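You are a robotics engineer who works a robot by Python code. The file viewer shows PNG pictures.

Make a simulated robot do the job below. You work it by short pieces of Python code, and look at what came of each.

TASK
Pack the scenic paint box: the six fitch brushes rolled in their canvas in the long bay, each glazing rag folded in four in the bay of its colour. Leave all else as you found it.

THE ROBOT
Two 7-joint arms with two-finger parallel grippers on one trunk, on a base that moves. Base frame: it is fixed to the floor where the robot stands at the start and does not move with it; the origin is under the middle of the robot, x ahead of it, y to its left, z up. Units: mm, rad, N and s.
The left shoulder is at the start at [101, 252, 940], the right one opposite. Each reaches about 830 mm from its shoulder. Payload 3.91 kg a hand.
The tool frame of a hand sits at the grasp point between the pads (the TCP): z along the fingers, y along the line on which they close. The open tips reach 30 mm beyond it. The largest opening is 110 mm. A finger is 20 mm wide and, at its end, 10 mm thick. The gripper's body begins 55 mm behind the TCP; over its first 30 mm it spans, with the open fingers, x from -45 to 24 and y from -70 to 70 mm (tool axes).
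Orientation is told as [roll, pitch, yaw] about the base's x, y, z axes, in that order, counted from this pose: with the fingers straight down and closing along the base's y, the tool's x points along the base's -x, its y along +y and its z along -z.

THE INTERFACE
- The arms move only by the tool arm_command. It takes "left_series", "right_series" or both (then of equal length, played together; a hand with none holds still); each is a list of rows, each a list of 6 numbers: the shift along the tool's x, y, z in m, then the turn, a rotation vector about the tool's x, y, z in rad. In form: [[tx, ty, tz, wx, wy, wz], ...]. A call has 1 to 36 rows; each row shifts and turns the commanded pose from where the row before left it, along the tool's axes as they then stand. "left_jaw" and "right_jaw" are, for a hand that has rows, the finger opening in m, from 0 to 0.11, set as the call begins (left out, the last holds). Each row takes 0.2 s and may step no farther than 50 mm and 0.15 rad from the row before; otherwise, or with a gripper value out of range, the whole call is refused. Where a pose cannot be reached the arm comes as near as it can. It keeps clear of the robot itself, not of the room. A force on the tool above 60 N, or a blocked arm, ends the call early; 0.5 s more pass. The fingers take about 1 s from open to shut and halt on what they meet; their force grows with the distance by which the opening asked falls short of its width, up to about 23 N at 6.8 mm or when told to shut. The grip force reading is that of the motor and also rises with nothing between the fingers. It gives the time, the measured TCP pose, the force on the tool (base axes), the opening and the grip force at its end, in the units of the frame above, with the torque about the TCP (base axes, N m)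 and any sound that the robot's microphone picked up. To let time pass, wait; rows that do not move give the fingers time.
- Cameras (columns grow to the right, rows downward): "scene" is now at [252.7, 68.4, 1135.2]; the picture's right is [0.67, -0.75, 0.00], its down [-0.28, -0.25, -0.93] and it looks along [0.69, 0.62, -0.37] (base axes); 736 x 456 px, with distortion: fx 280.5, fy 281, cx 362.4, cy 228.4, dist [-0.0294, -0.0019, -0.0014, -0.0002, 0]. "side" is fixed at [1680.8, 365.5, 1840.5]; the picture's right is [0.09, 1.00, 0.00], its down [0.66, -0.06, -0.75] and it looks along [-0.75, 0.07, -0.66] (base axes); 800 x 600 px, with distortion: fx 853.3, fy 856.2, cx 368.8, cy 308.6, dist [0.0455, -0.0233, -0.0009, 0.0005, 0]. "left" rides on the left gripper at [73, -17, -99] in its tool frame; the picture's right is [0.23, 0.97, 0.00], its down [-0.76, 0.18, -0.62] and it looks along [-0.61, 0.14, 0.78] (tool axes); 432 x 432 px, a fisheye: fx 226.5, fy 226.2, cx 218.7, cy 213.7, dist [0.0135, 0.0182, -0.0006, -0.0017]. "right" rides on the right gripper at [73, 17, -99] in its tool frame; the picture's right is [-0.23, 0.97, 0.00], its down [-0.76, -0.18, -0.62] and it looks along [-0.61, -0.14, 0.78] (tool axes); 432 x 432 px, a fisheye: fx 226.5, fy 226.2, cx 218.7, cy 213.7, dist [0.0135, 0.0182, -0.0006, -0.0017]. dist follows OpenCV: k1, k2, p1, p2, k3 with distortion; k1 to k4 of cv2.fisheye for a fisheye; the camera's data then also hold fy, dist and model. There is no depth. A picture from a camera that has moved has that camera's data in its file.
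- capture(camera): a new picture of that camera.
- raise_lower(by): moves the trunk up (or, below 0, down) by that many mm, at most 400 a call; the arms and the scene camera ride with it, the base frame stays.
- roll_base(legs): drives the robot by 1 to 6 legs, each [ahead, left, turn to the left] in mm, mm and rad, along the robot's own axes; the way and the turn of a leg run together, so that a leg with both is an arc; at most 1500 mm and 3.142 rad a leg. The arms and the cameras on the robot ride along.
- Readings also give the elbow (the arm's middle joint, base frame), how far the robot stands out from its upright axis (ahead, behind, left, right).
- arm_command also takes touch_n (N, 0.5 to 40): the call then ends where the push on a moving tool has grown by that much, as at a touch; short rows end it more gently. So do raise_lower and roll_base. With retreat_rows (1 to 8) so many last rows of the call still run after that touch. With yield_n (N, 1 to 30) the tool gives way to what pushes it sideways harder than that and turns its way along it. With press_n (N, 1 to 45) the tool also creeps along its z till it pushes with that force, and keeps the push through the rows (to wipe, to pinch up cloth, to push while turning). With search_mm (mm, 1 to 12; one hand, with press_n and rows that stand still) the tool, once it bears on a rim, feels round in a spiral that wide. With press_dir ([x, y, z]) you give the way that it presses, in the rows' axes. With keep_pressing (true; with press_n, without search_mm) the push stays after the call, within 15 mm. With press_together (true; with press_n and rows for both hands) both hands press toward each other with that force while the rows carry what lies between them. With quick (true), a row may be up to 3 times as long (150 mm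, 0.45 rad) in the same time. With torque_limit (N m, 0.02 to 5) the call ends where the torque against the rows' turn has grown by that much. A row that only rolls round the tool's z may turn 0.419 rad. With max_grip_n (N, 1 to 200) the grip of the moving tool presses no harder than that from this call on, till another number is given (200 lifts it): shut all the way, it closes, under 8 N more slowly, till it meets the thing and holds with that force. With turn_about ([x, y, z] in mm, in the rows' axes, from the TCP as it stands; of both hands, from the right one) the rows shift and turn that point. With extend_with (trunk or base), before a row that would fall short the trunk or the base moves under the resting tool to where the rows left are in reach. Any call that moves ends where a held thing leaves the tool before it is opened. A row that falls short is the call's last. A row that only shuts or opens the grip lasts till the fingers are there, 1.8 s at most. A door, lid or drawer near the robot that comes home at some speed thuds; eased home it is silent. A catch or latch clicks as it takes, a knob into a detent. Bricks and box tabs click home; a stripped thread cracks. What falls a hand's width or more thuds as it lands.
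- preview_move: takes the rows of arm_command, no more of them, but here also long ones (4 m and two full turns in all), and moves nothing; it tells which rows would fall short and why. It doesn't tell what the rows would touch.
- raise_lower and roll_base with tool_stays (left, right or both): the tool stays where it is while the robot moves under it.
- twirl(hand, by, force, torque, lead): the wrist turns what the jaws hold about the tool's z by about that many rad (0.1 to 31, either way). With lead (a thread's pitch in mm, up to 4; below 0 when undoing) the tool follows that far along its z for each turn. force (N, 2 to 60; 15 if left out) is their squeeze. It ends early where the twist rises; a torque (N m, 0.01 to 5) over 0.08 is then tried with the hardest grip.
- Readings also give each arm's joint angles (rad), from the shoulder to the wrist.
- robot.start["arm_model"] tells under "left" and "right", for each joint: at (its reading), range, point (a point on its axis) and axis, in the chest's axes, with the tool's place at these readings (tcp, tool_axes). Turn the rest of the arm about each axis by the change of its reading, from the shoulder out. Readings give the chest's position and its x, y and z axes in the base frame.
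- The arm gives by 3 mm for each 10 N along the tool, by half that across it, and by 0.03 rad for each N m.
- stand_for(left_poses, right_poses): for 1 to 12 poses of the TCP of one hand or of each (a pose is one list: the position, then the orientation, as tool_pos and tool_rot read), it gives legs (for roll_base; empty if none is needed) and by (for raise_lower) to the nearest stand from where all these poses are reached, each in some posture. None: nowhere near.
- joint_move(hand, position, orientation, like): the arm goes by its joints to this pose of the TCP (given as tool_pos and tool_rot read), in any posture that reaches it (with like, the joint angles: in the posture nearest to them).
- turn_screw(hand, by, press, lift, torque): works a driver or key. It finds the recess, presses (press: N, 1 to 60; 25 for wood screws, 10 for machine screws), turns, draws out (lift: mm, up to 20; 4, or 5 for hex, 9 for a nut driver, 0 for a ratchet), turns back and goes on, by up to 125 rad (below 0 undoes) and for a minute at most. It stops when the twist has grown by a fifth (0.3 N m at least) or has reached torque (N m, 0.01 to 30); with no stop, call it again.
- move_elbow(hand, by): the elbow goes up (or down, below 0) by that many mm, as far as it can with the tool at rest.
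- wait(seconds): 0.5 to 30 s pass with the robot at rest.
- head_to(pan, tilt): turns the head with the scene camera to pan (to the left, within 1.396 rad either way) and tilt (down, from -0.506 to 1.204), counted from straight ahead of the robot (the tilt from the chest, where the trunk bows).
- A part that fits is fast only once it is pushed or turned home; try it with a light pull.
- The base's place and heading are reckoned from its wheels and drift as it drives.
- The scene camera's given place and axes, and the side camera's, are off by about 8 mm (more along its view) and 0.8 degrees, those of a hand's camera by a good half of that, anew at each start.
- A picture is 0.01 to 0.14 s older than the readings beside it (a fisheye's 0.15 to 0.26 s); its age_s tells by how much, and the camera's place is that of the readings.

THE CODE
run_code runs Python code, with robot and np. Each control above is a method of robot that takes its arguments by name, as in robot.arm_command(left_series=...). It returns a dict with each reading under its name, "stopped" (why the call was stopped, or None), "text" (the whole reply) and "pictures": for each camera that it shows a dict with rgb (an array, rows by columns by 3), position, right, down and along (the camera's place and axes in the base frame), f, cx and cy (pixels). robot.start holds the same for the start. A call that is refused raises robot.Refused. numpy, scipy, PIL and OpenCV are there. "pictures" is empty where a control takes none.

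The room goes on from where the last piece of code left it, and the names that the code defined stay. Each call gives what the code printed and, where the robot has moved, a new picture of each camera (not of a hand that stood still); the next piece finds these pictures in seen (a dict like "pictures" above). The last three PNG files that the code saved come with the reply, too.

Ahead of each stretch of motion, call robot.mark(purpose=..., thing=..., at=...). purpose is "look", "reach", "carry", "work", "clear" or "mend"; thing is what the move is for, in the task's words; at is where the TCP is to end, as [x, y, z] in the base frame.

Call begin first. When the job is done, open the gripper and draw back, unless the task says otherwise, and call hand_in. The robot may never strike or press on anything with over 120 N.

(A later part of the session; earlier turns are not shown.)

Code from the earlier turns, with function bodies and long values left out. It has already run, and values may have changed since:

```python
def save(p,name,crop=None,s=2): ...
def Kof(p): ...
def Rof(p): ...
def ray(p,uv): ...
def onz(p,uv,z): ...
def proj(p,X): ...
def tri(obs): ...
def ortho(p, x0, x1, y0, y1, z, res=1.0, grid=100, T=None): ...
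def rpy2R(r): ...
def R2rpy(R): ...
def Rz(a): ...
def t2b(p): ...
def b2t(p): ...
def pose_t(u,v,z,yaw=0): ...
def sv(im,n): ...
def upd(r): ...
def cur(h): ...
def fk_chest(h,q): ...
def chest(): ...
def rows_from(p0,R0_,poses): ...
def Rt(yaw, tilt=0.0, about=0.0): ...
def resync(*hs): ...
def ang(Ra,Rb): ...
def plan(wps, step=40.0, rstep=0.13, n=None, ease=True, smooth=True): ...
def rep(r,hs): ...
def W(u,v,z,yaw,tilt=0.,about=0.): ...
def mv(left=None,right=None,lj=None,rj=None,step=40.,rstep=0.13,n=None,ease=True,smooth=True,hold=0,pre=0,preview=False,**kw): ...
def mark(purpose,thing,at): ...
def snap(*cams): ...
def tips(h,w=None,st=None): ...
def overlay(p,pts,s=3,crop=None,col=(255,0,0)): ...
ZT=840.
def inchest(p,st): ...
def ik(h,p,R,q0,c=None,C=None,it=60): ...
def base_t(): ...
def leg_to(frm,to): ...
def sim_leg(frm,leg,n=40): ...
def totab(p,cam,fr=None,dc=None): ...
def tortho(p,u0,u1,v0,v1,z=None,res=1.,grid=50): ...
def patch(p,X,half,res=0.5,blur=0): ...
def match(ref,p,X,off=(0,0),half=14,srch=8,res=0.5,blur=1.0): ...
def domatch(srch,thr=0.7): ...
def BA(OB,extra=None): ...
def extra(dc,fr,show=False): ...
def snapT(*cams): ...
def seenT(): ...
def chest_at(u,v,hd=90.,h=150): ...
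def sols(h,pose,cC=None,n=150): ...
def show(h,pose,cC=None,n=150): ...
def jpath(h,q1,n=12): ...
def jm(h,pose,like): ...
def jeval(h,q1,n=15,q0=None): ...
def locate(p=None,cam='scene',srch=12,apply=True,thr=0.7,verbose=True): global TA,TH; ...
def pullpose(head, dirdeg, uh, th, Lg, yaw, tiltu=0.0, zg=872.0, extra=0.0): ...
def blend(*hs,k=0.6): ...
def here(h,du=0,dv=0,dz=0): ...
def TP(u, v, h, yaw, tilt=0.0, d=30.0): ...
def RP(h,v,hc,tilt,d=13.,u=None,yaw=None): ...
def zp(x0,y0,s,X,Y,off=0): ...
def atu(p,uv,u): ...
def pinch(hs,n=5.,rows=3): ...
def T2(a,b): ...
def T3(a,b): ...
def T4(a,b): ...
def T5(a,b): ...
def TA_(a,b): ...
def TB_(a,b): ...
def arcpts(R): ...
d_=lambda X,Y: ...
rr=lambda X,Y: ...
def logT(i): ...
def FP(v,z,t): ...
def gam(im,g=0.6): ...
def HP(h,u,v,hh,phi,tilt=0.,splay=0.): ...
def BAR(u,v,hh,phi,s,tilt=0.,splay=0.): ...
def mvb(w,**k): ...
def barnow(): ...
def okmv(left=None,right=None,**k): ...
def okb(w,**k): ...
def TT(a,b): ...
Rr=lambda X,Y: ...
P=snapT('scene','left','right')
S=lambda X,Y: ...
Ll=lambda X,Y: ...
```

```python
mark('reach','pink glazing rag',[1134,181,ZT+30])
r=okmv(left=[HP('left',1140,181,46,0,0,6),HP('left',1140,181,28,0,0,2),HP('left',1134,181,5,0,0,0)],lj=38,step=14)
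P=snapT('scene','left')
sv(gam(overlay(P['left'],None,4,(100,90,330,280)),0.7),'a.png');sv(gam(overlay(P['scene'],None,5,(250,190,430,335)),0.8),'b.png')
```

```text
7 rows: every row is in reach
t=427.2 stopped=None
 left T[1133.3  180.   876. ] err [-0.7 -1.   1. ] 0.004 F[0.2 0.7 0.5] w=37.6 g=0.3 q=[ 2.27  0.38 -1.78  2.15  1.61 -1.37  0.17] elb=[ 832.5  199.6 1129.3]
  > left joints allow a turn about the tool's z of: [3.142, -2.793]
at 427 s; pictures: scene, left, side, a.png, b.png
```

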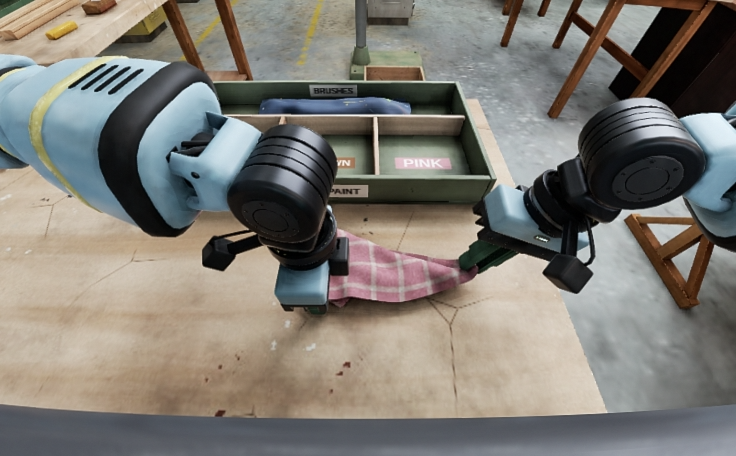

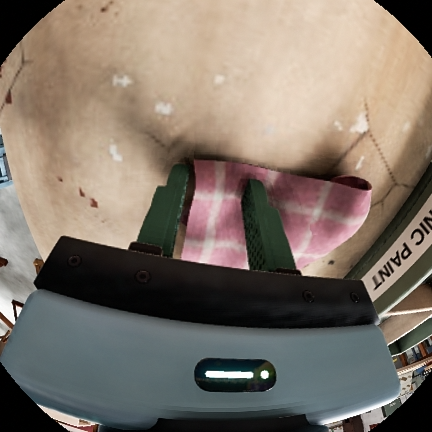

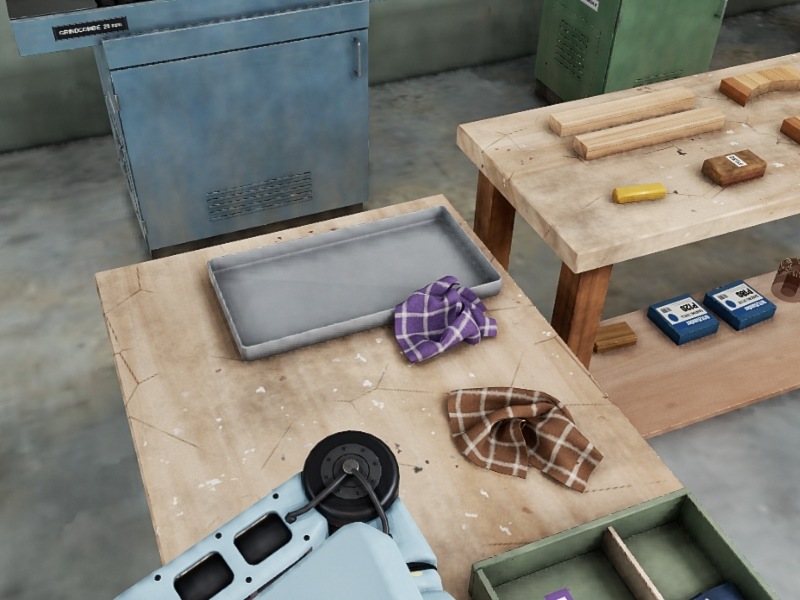

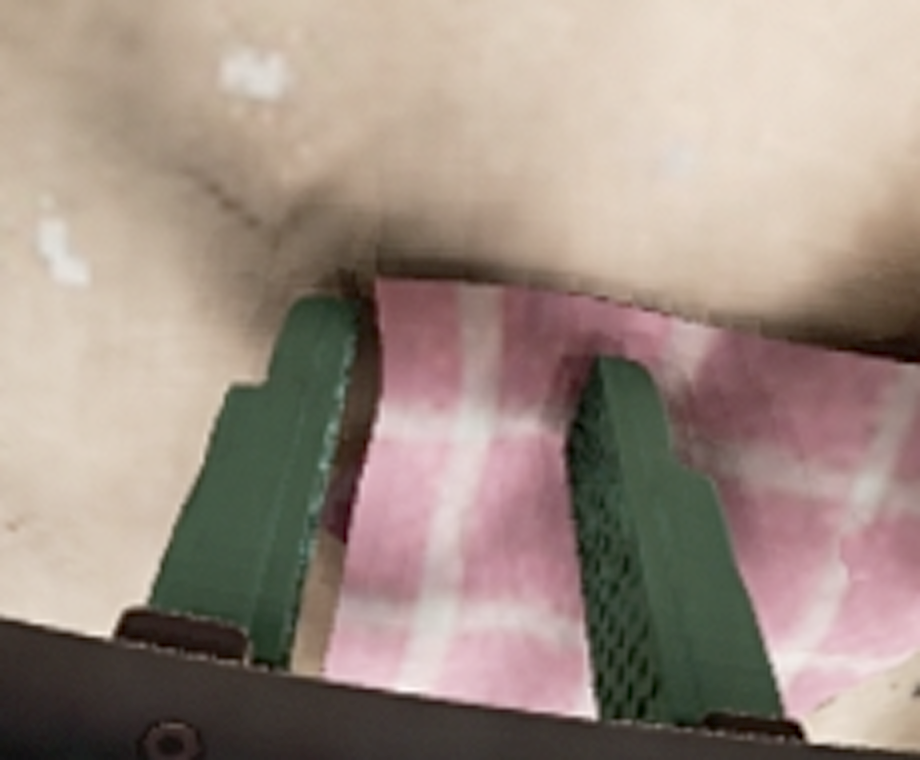

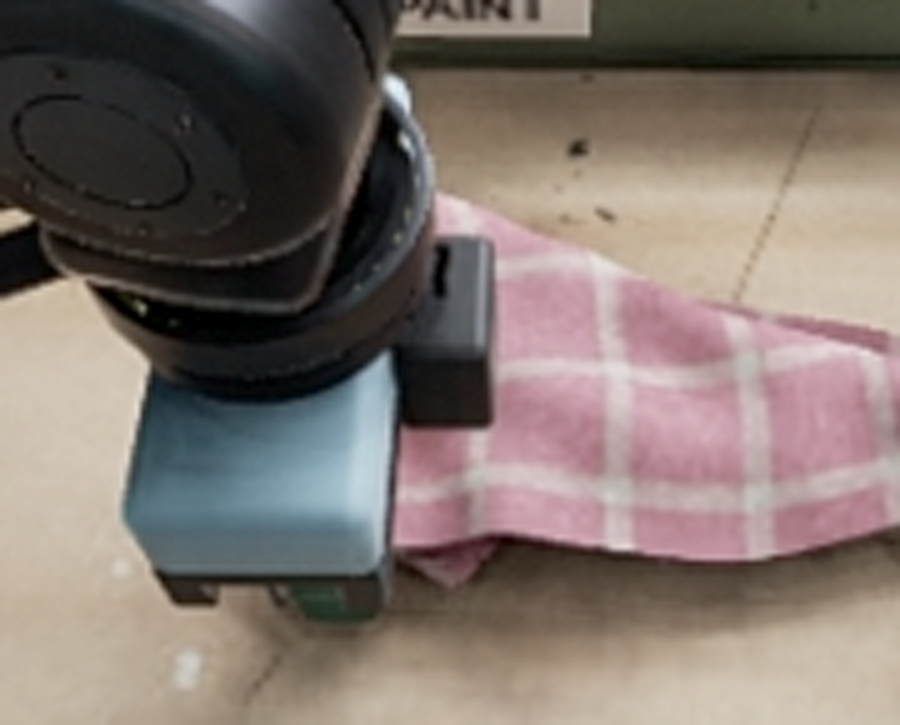

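```python
r=pinch(['left'],5)
P=snapT('scene','left','right')
sv(gam(overlay(P['left'],None,4,(100,90,330,280)),0.7),'a.png');sv(gam(overlay(P['right'],None,3,(140,0,432,260)),0.9),'b.png')
```

```text
t=428.2 stopped=None
 left T[1132.2  180.   873.1] err [-1.8 -1.  -1.9] 0.006 F[-0.9 -0.1  5.6] w=37.5 g=0.1 q=[ 2.26  0.38 -1.79  2.15  1.6  -1.36  0.17] elb=[ 835.9  200.6 1128.6]
  > left joints allow a turn about the tool's z of: [3.142, -2.793]
  resync left
t=429.4 stopped=None
 left T[1132.4  179.8  873. ] err [ 0.3 -0.2 -0.1] 0.007 F[-0.1  0.   4.8] w=3.0 g=23.4 q=[ 2.26  0.38 -1.79  2.14  1.61 -1.36  0.17] elb=[ 833.1  202.1 1126.7]
  > left joints allow a turn about the tool's z of: [3.142, -2.793]
  resync left
at 429 s; pictures: scene, left, side, a.png, b.png
```

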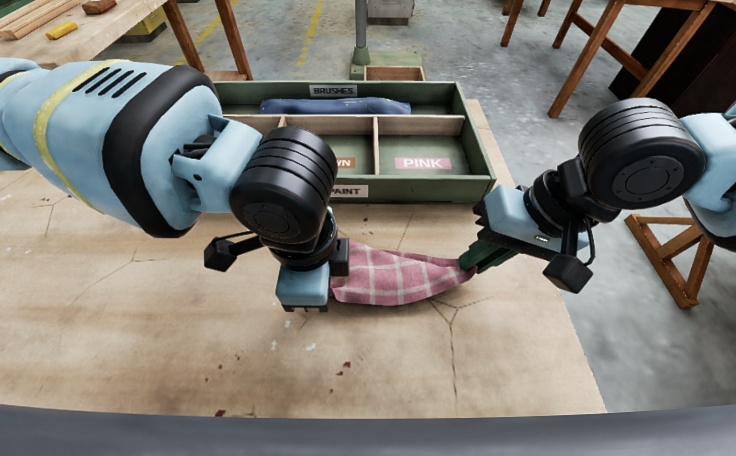

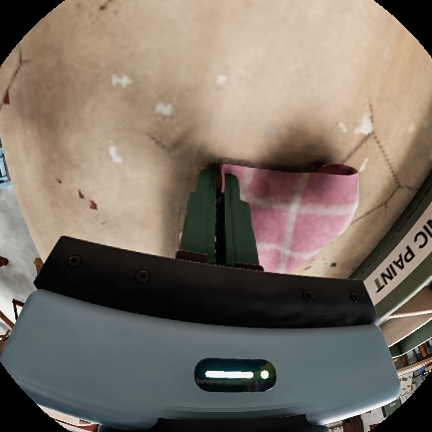

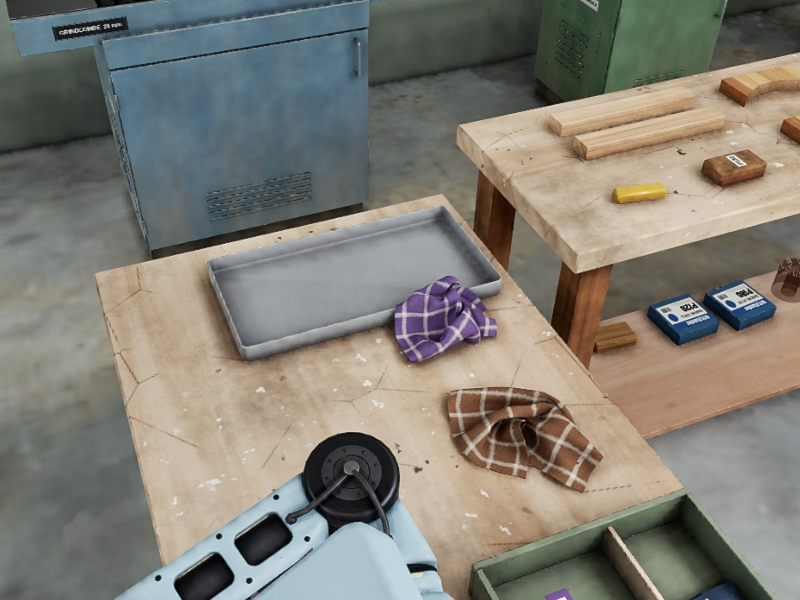

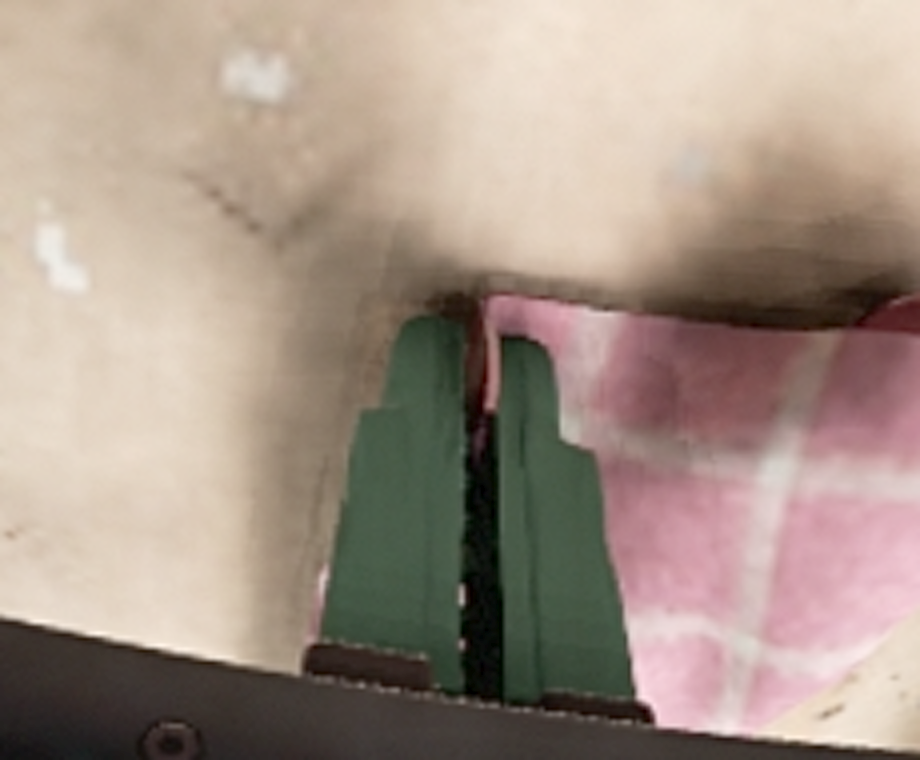

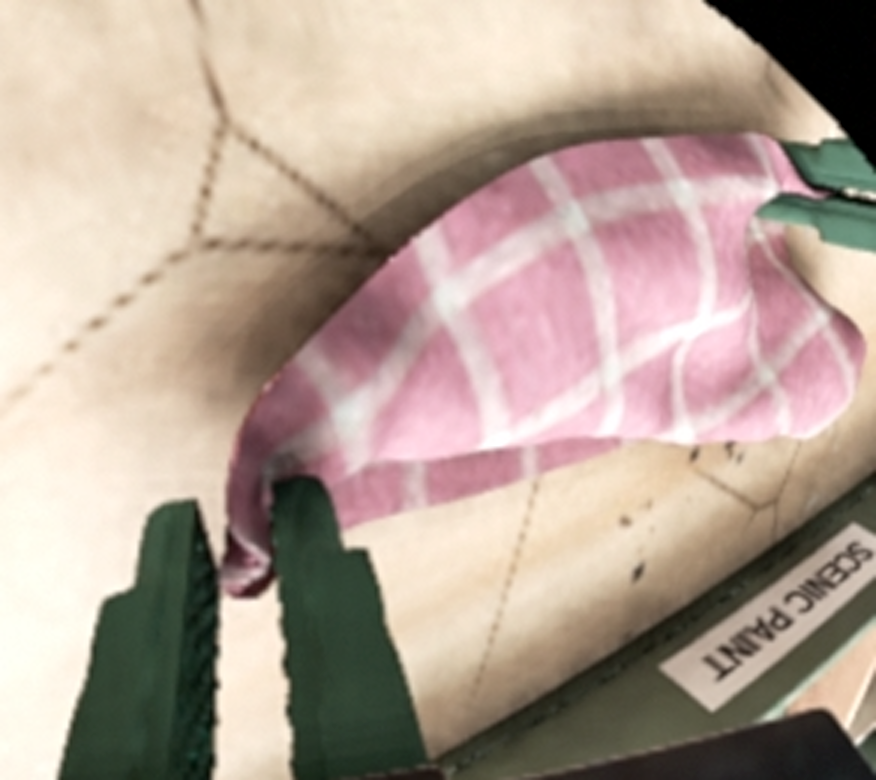

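```python
def PAIR(uc,v,h,s,spl,phr=-110,tl=0.):
    return HP('left',uc-s,v,h,0,tl,spl),HP('right',uc+s,v,h,phr,-spl,0)
w=[(HP('left',1120,180,70,0,0,10),HP('right',1338,200,85,-100,-22,0)),PAIR(1215,170,180,113,26,-105),PAIR(1200,150,285,114,38)]
mvb(w,preview=True)
w2=w+[PAIR(1200,200,215,114,32),PAIR(1200,290,130,114,25),PAIR(1200,230,60,114,18),PAIR(1200,160,8,114,12)]
mvb(w2,preview=True)
```

```text
9 rows: every row is in reach
18 rows: every row is in reach
at 429 s; pictures: scene, side
```

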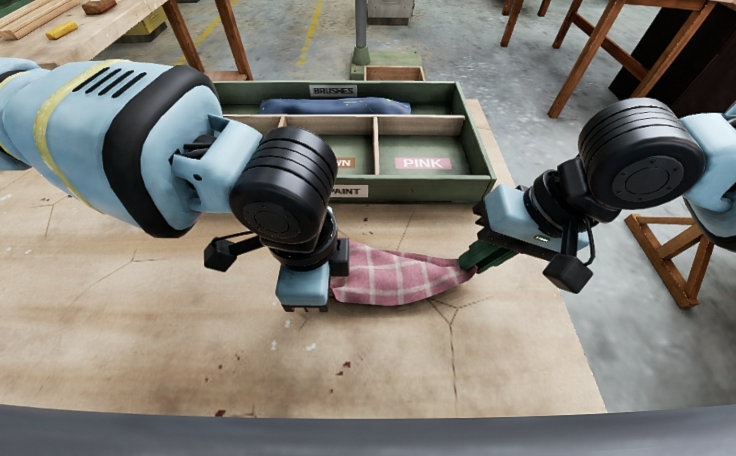

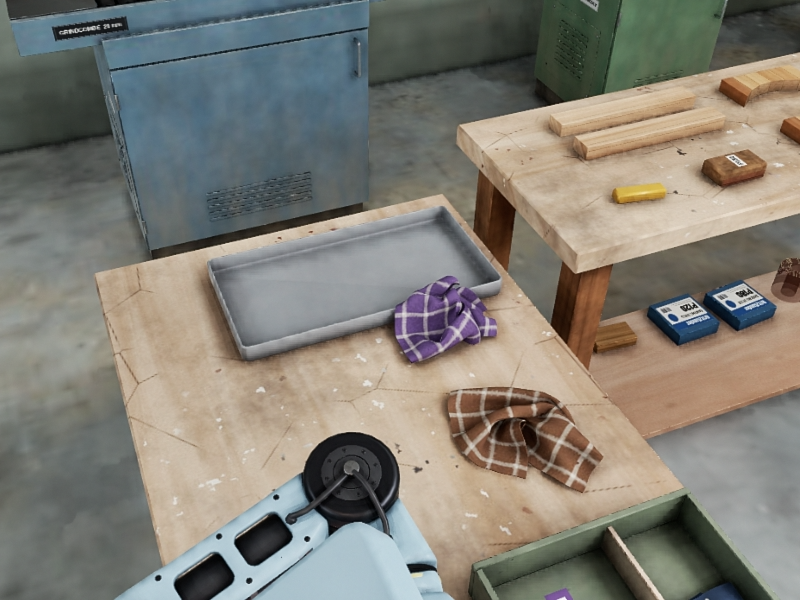

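```python
mark('work','pink glazing rag',[1200,150,ZT+310])
r=okb(w,step=35)
P=snapT('scene','left','right')
sv(overlay(P['scene'],None,2),'a.png');sv(gam(overlay(P['left'],None,2),0.8),'b.png');sv(gam(overlay(P['right'],None,2),0.9),'c.png')
```

```text
10 rows: every row is in reach
t=432.0 stopped=None
 left T[1070.3  150.2 1147. ] err [ 2.8  0.2 -1.6] 0.004 F[ 0.7 -0.  -0.2] w=2.9 g=22.9 q=[ 2.47  0.94 -1.2   2.21  2.26 -1.28 -0.14] elb=[ 677.1   85.  1169.3]
 right T[1330.   143.3 1148.7] err [-1.4 -0.4  0.1] 0.008 F[-1.6  0.9 -0.2] w=12.4 g=21.2 q=[ 2.64  1.09 -1.28  2.34  2.18 -1.25  1.77] elb=[1717.3   38.6 1182. ]
  > left joints allow a turn about the tool's z of: [3.142, -3.316]
  > right joints allow a turn about the tool's z of: [0.0, -5.061]
at 432 s; pictures: scene, right, left, side, a.png, b.png, c.png
```

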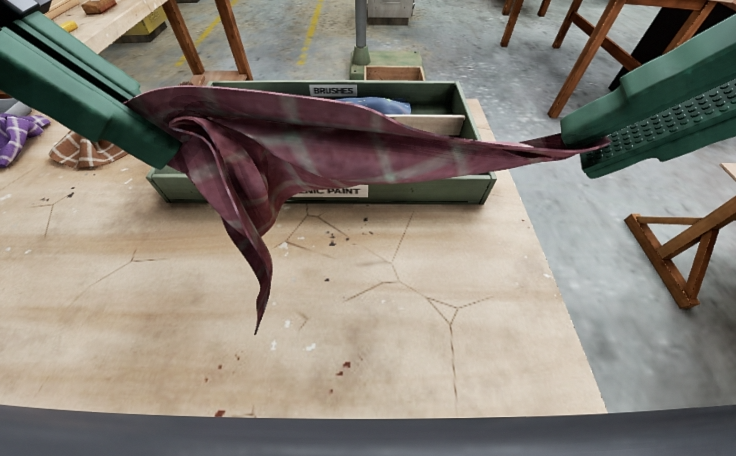

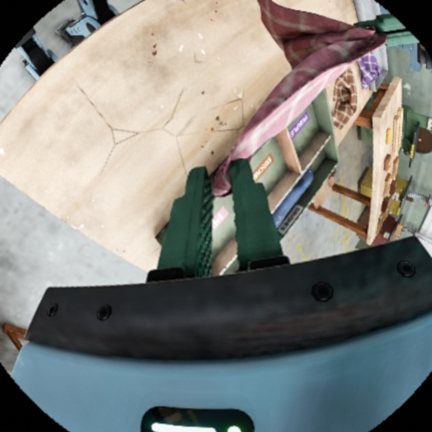

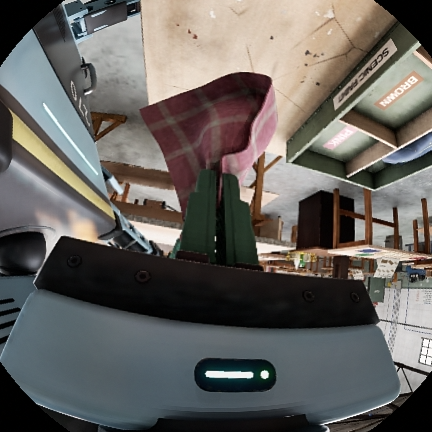

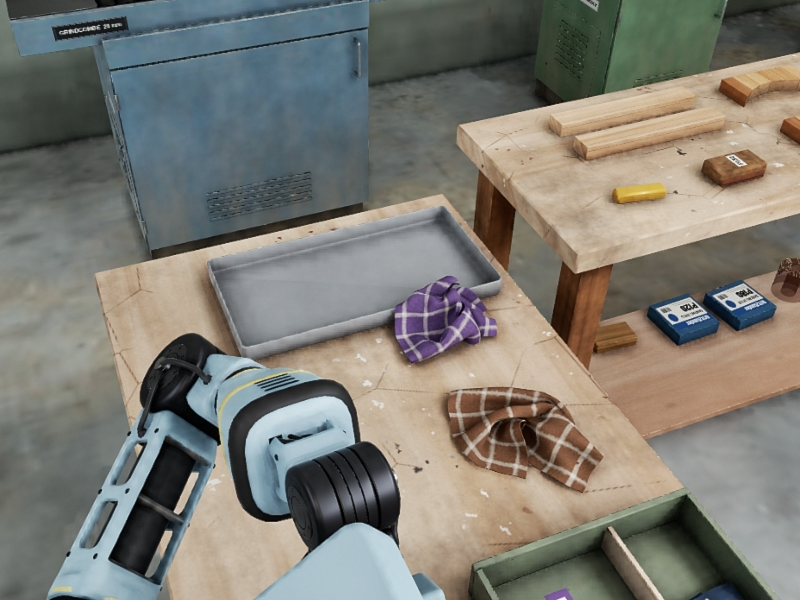

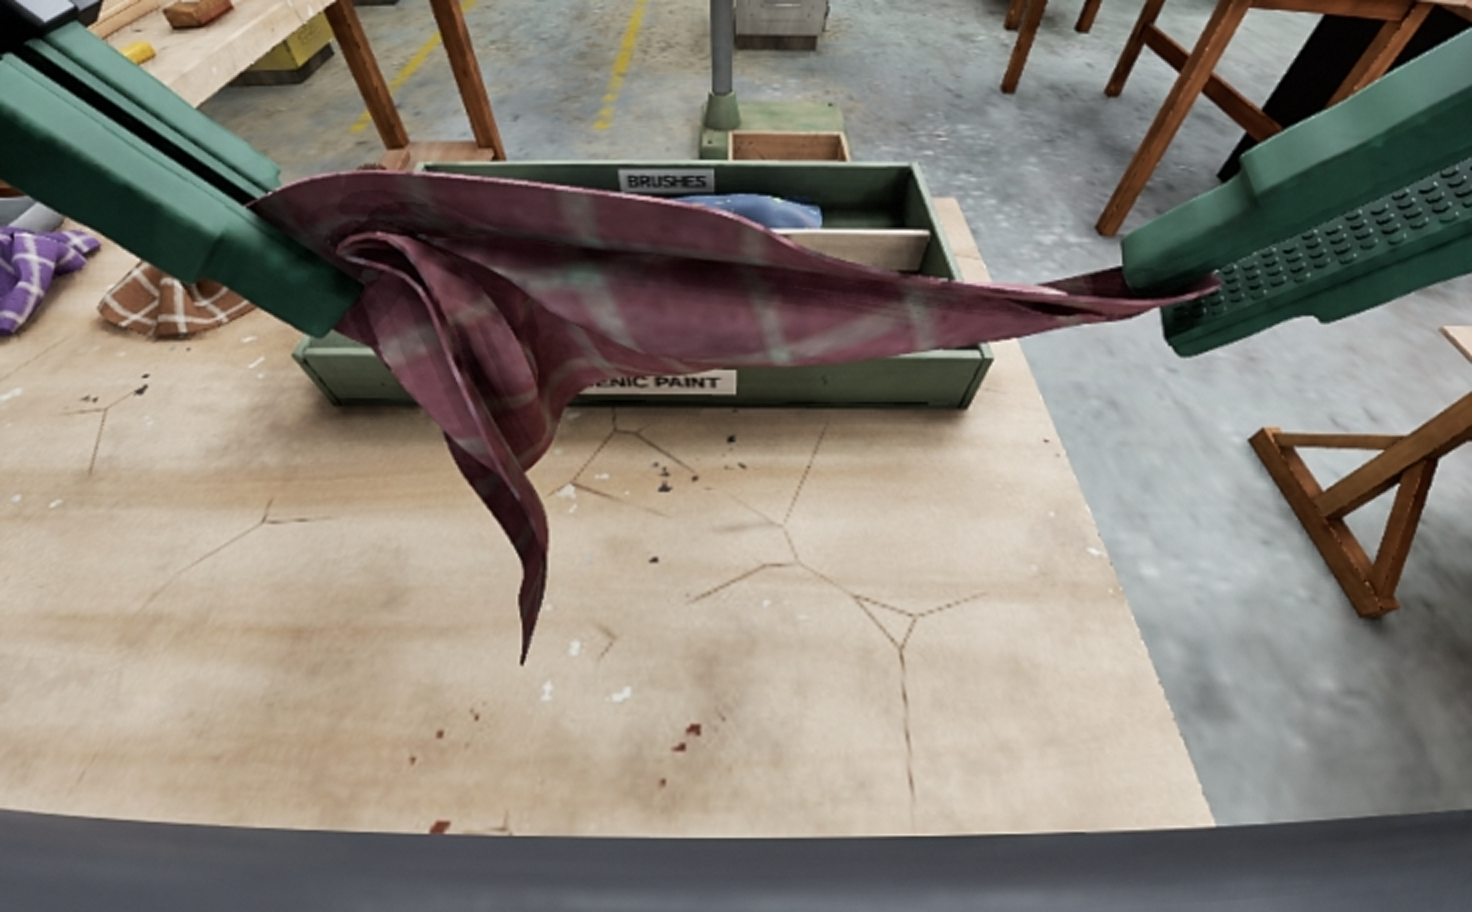

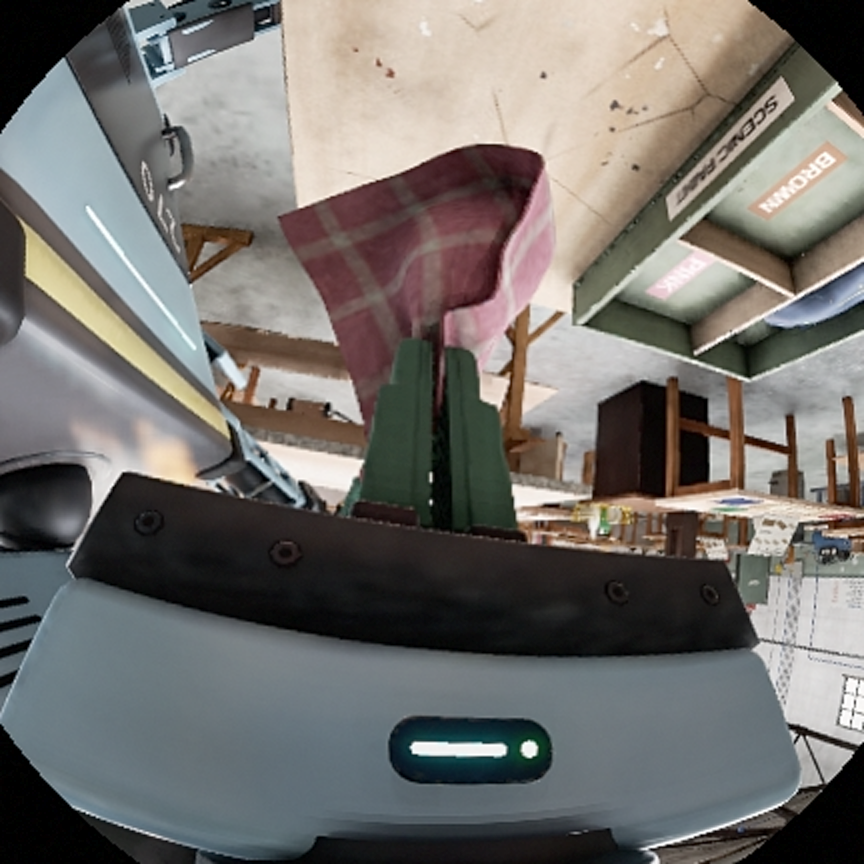

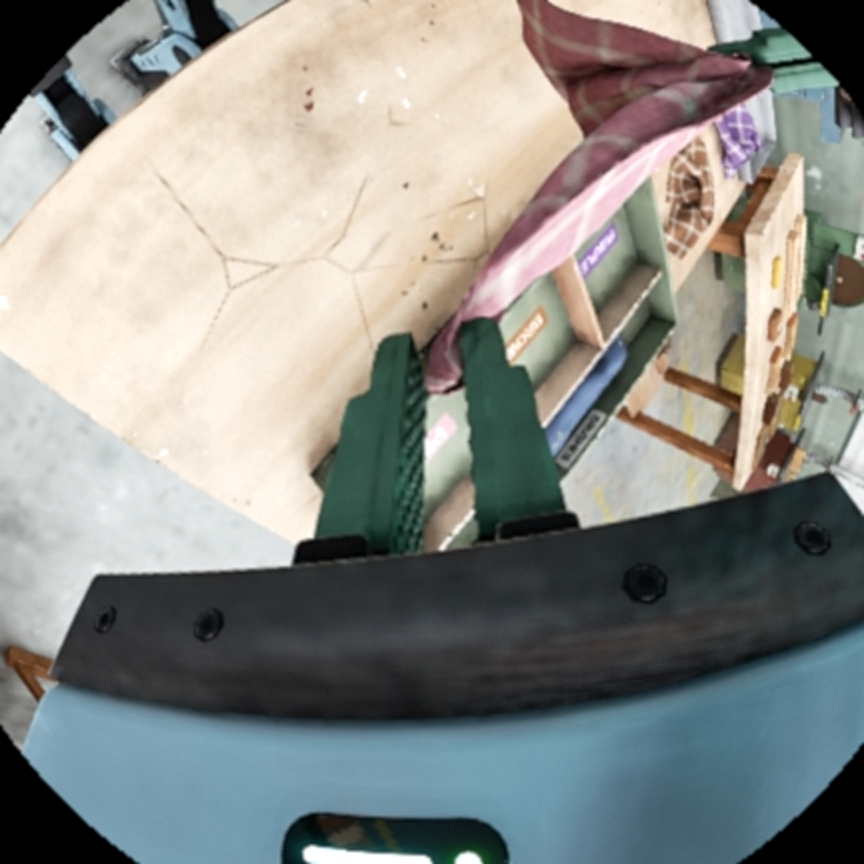

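```python
P=snapT('scene','left','right')
sv(gam(overlay(P['scene'],None,6,(90,60,330,260)),0.5),'a.png');sv(gam(overlay(P['left'],None,6,(130,60,300,250)),0.55),'b.png');sv(gam(overlay(P['right'],None,6,(240,0,420,130)),0.6),'c.png')
```

```text
at 433 s; pictures: a.png, b.png, c.png
```

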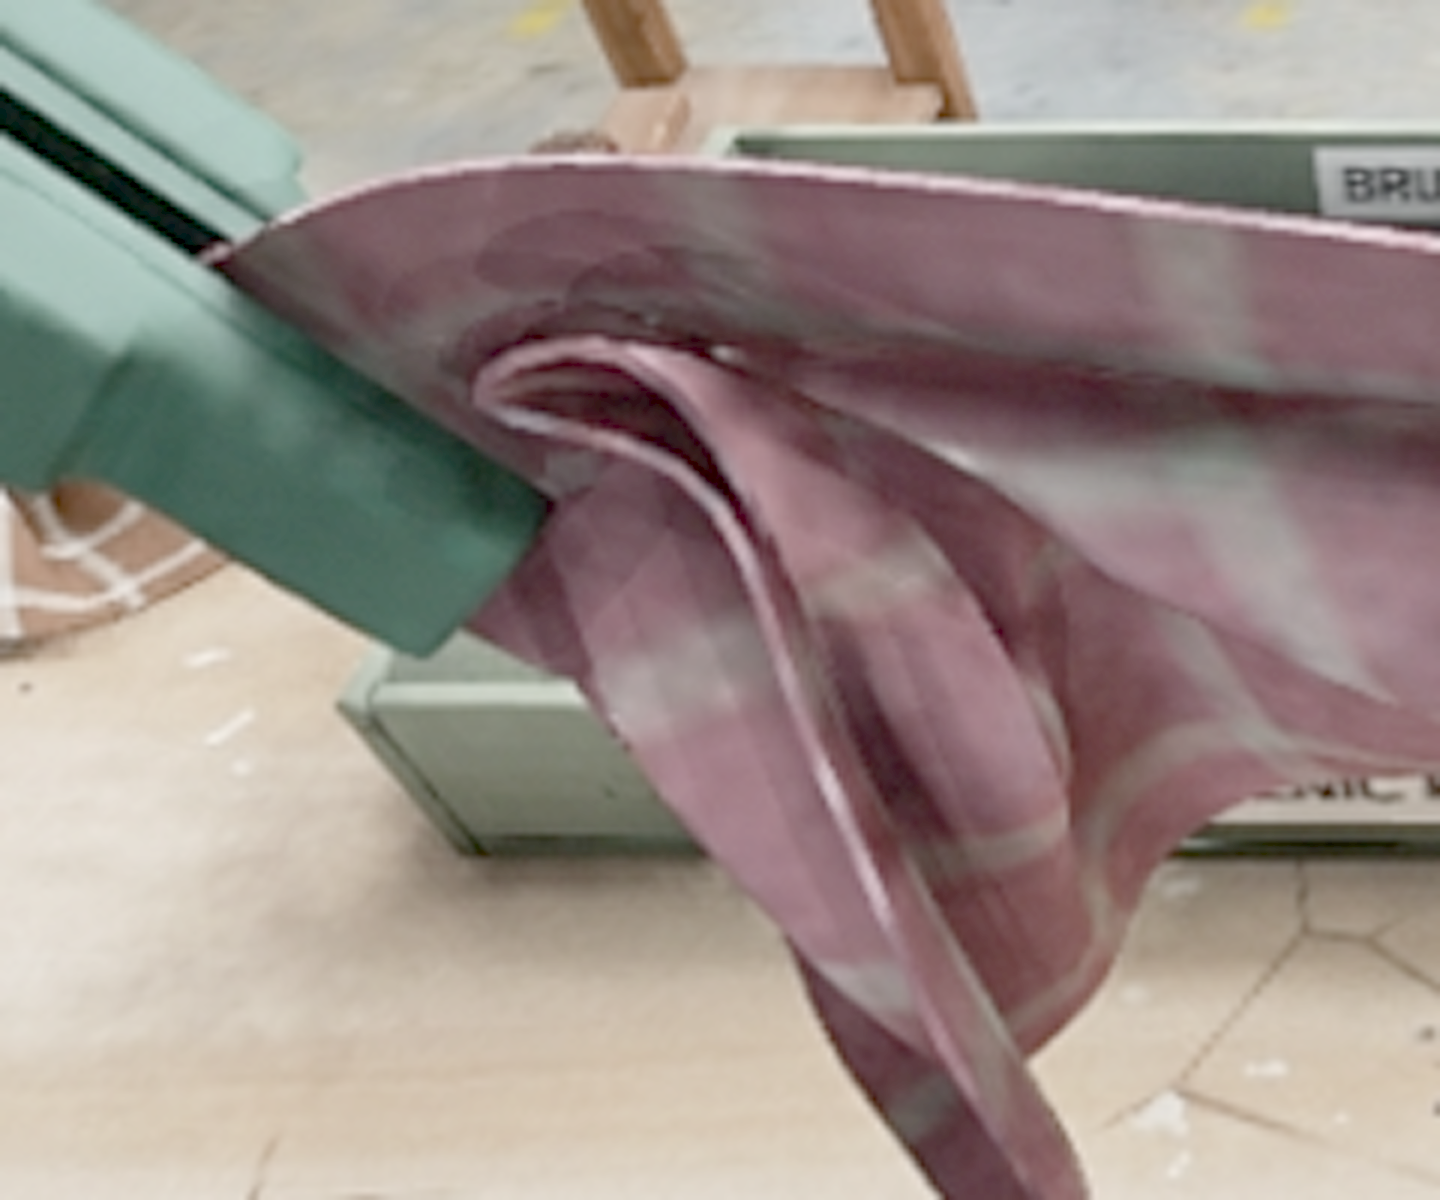

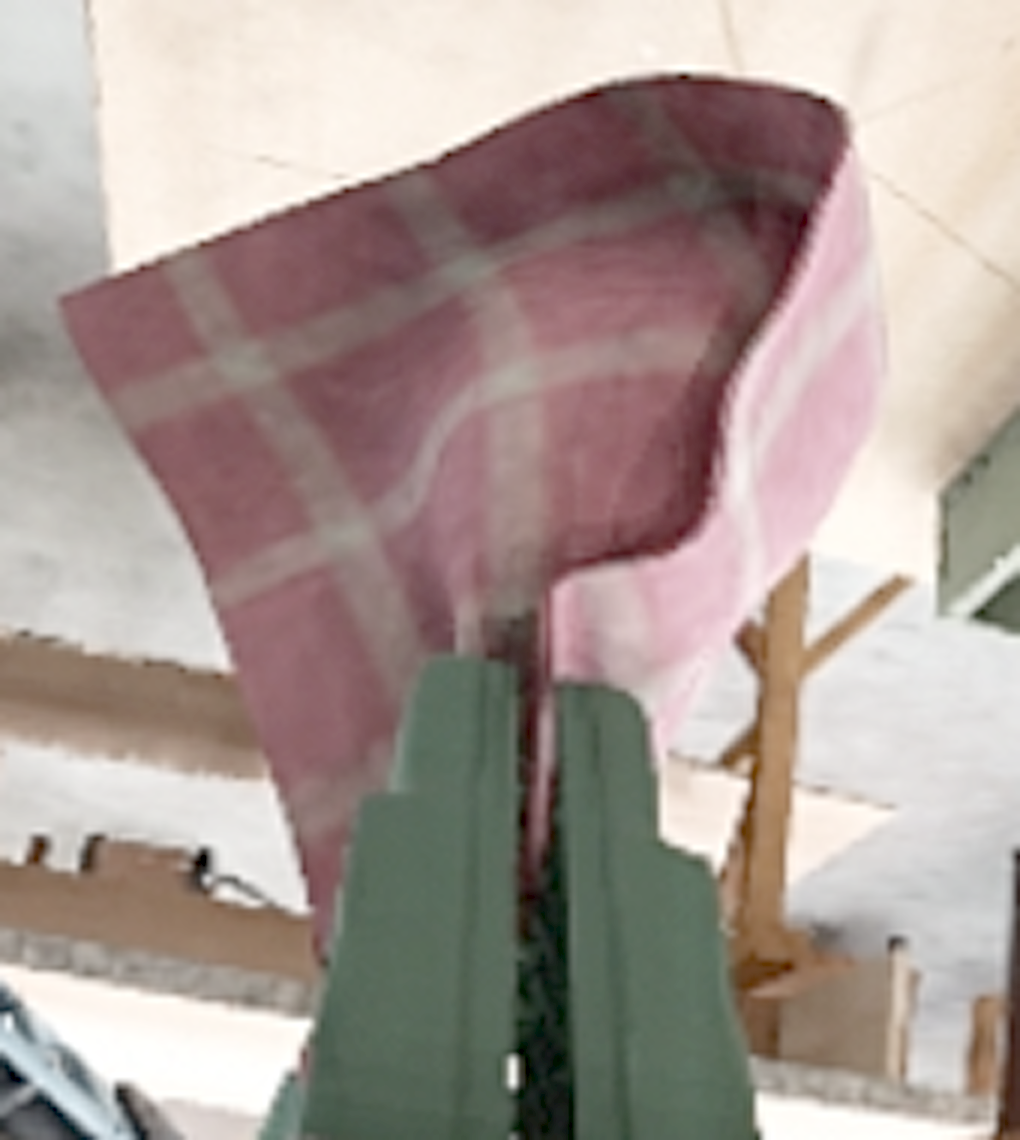

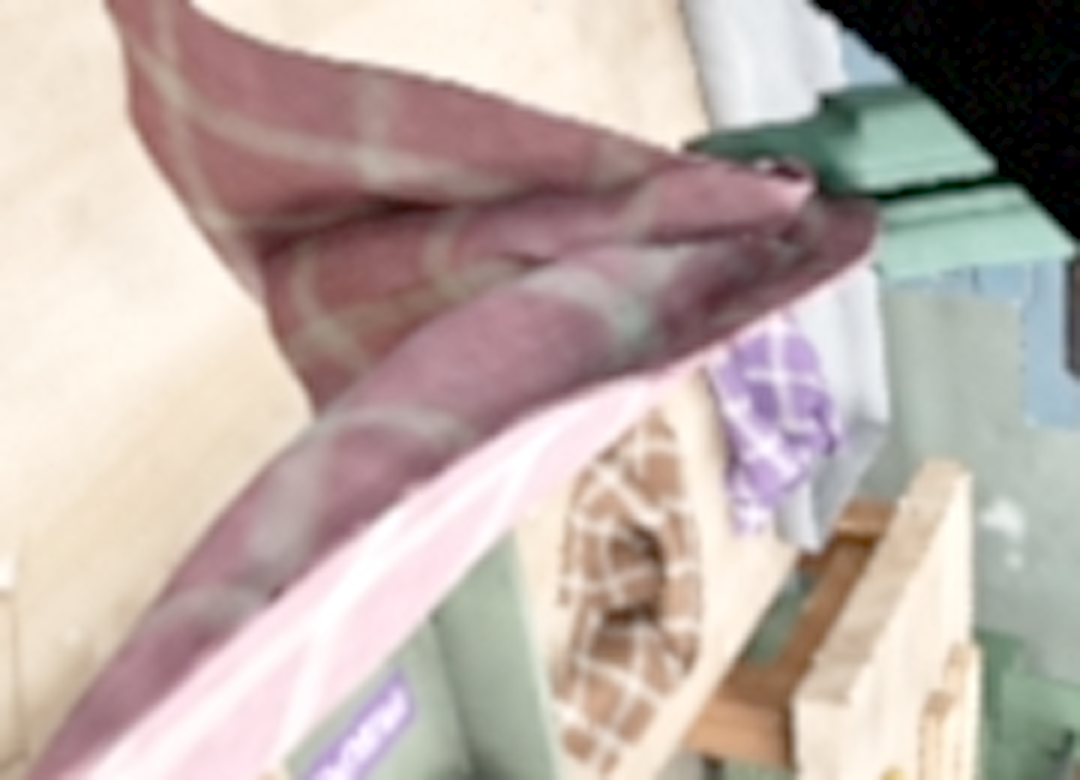

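```python
Ll=lambda X,Y: zp(130,60,6,X,Y); Rr=lambda X,Y: zp(240,0,6,X,Y); S=lambda X,Y: zp(90,60,6,X,Y)
print('C',tri([(P['scene'],(261,331.5)),(P['left'],Ll(60,298))]))
print('loop',tri([(P['scene'],S(490,400)),(P['right'],Rr(805,190))]))
print('bottom',tri([(P['scene'],S(1030,1050)),(P['left'],Ll(690,75))]))
print('bottom2',tri([(P['scene'],S(1100,960)),(P['left'],Ll(845,120))]))
print('CD1',tri([(P['scene'],S(1040,1150)),(P['left'],Ll(225,610))]))
sv(gam(overlay(P['scene'],None,6,(190,170,330,345)),0.5),'a.png')
```

```text
C (array([1131.1,   71.5, 1043.2]), [1.9, 1.9])
loop (array([1102.5,  142.1, 1145.1]), [1.2, 1.2])
bottom (array([1097. ,  167.7, 1002.8]), [6.6, 6.6])
bottom2 (array([1102.1,  194.3,  994.8]), [4.3, 4.3])
CD1 (array([1140. ,  107.1, 1088.9]), [2.1, 2.1])
at 433 s; pictures: a.png
```

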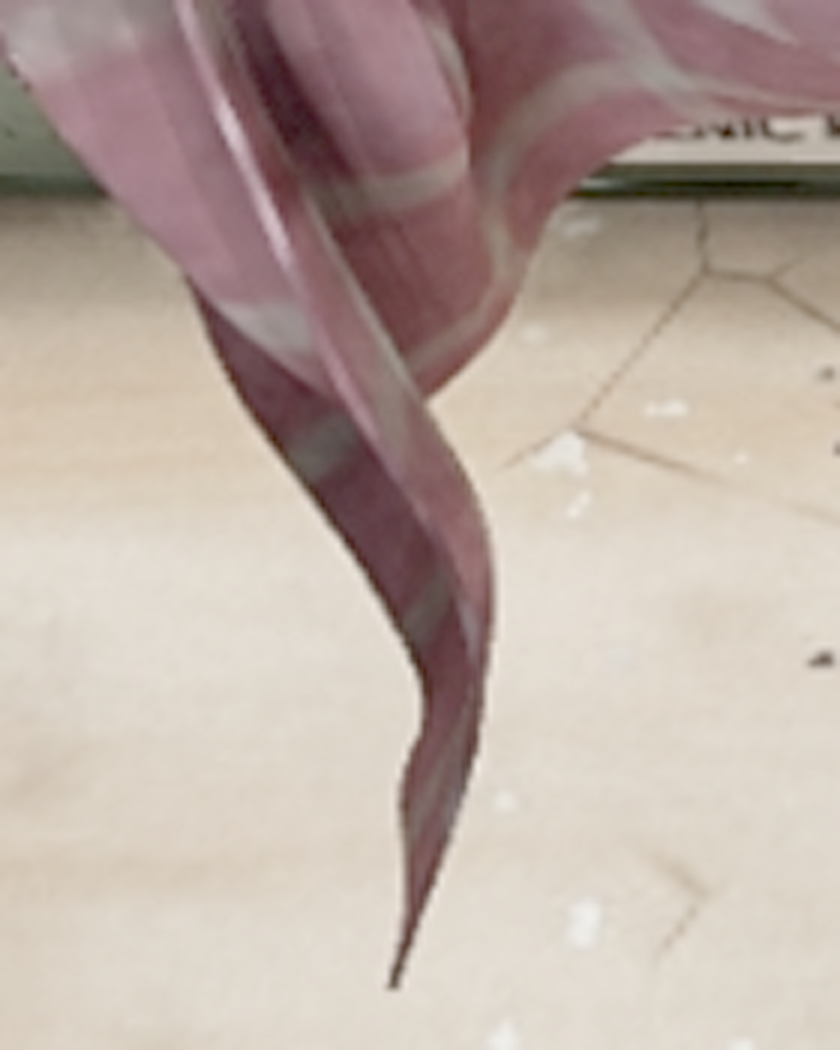

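```python
mark('mend','pink glazing rag',[1050,235,ZT+70])
w=[(HP('left',1105,195,140,0,0,32),HP('right',1315,190,175,-108,-30,0)),(HP('left',1080,220,85,0,0,30),HP('right',1280,195,135,-105,-27,0)),(HP('left',1045,238,45,0,0,28),HP('right',1235,190,115,-100,-24,0))]
r=okb(w,step=35)
P=snapT('scene','left','right')
sv(gam(overlay(P['scene'],None,4,(180,160,480,380)),0.7),'a.png');sv(gam(overlay(P['left'],None,2),0.8),'b.png');sv(gam(overlay(P['right'],None,2),0.9),'c.png')
```

```text
9 rows: every row is in reach
t=434.9 stopped=None
 left T[1032.9  237.1  909. ] err [ 2.  -0.9 -2.5] 0.005 F[ 0.8 -0.1  0.3] w=2.9 g=23.2 q=[ 2.12  0.98 -1.59  2.17  1.77 -1.11 -0.43] elb=[ 672.8   92.7 1083.5]
 right T[1247.7  187.8  981.6] err [ 0.7 -0.  -0.8] 0.007 F[-0.2  0.2  0.1] w=12.3 g=21.6 q=[ 2.38  0.71 -1.58  2.3   1.74 -1.15  1.79] elb=[1630.8  150.9 1153. ]
  > left joints allow a turn about the tool's z of: [2.443, -3.491]
  > right joints allow a turn about the tool's z of: [1.222, -4.712]
at 435 s; pictures: scene, right, left, side, a.png, b.png, c.png
```

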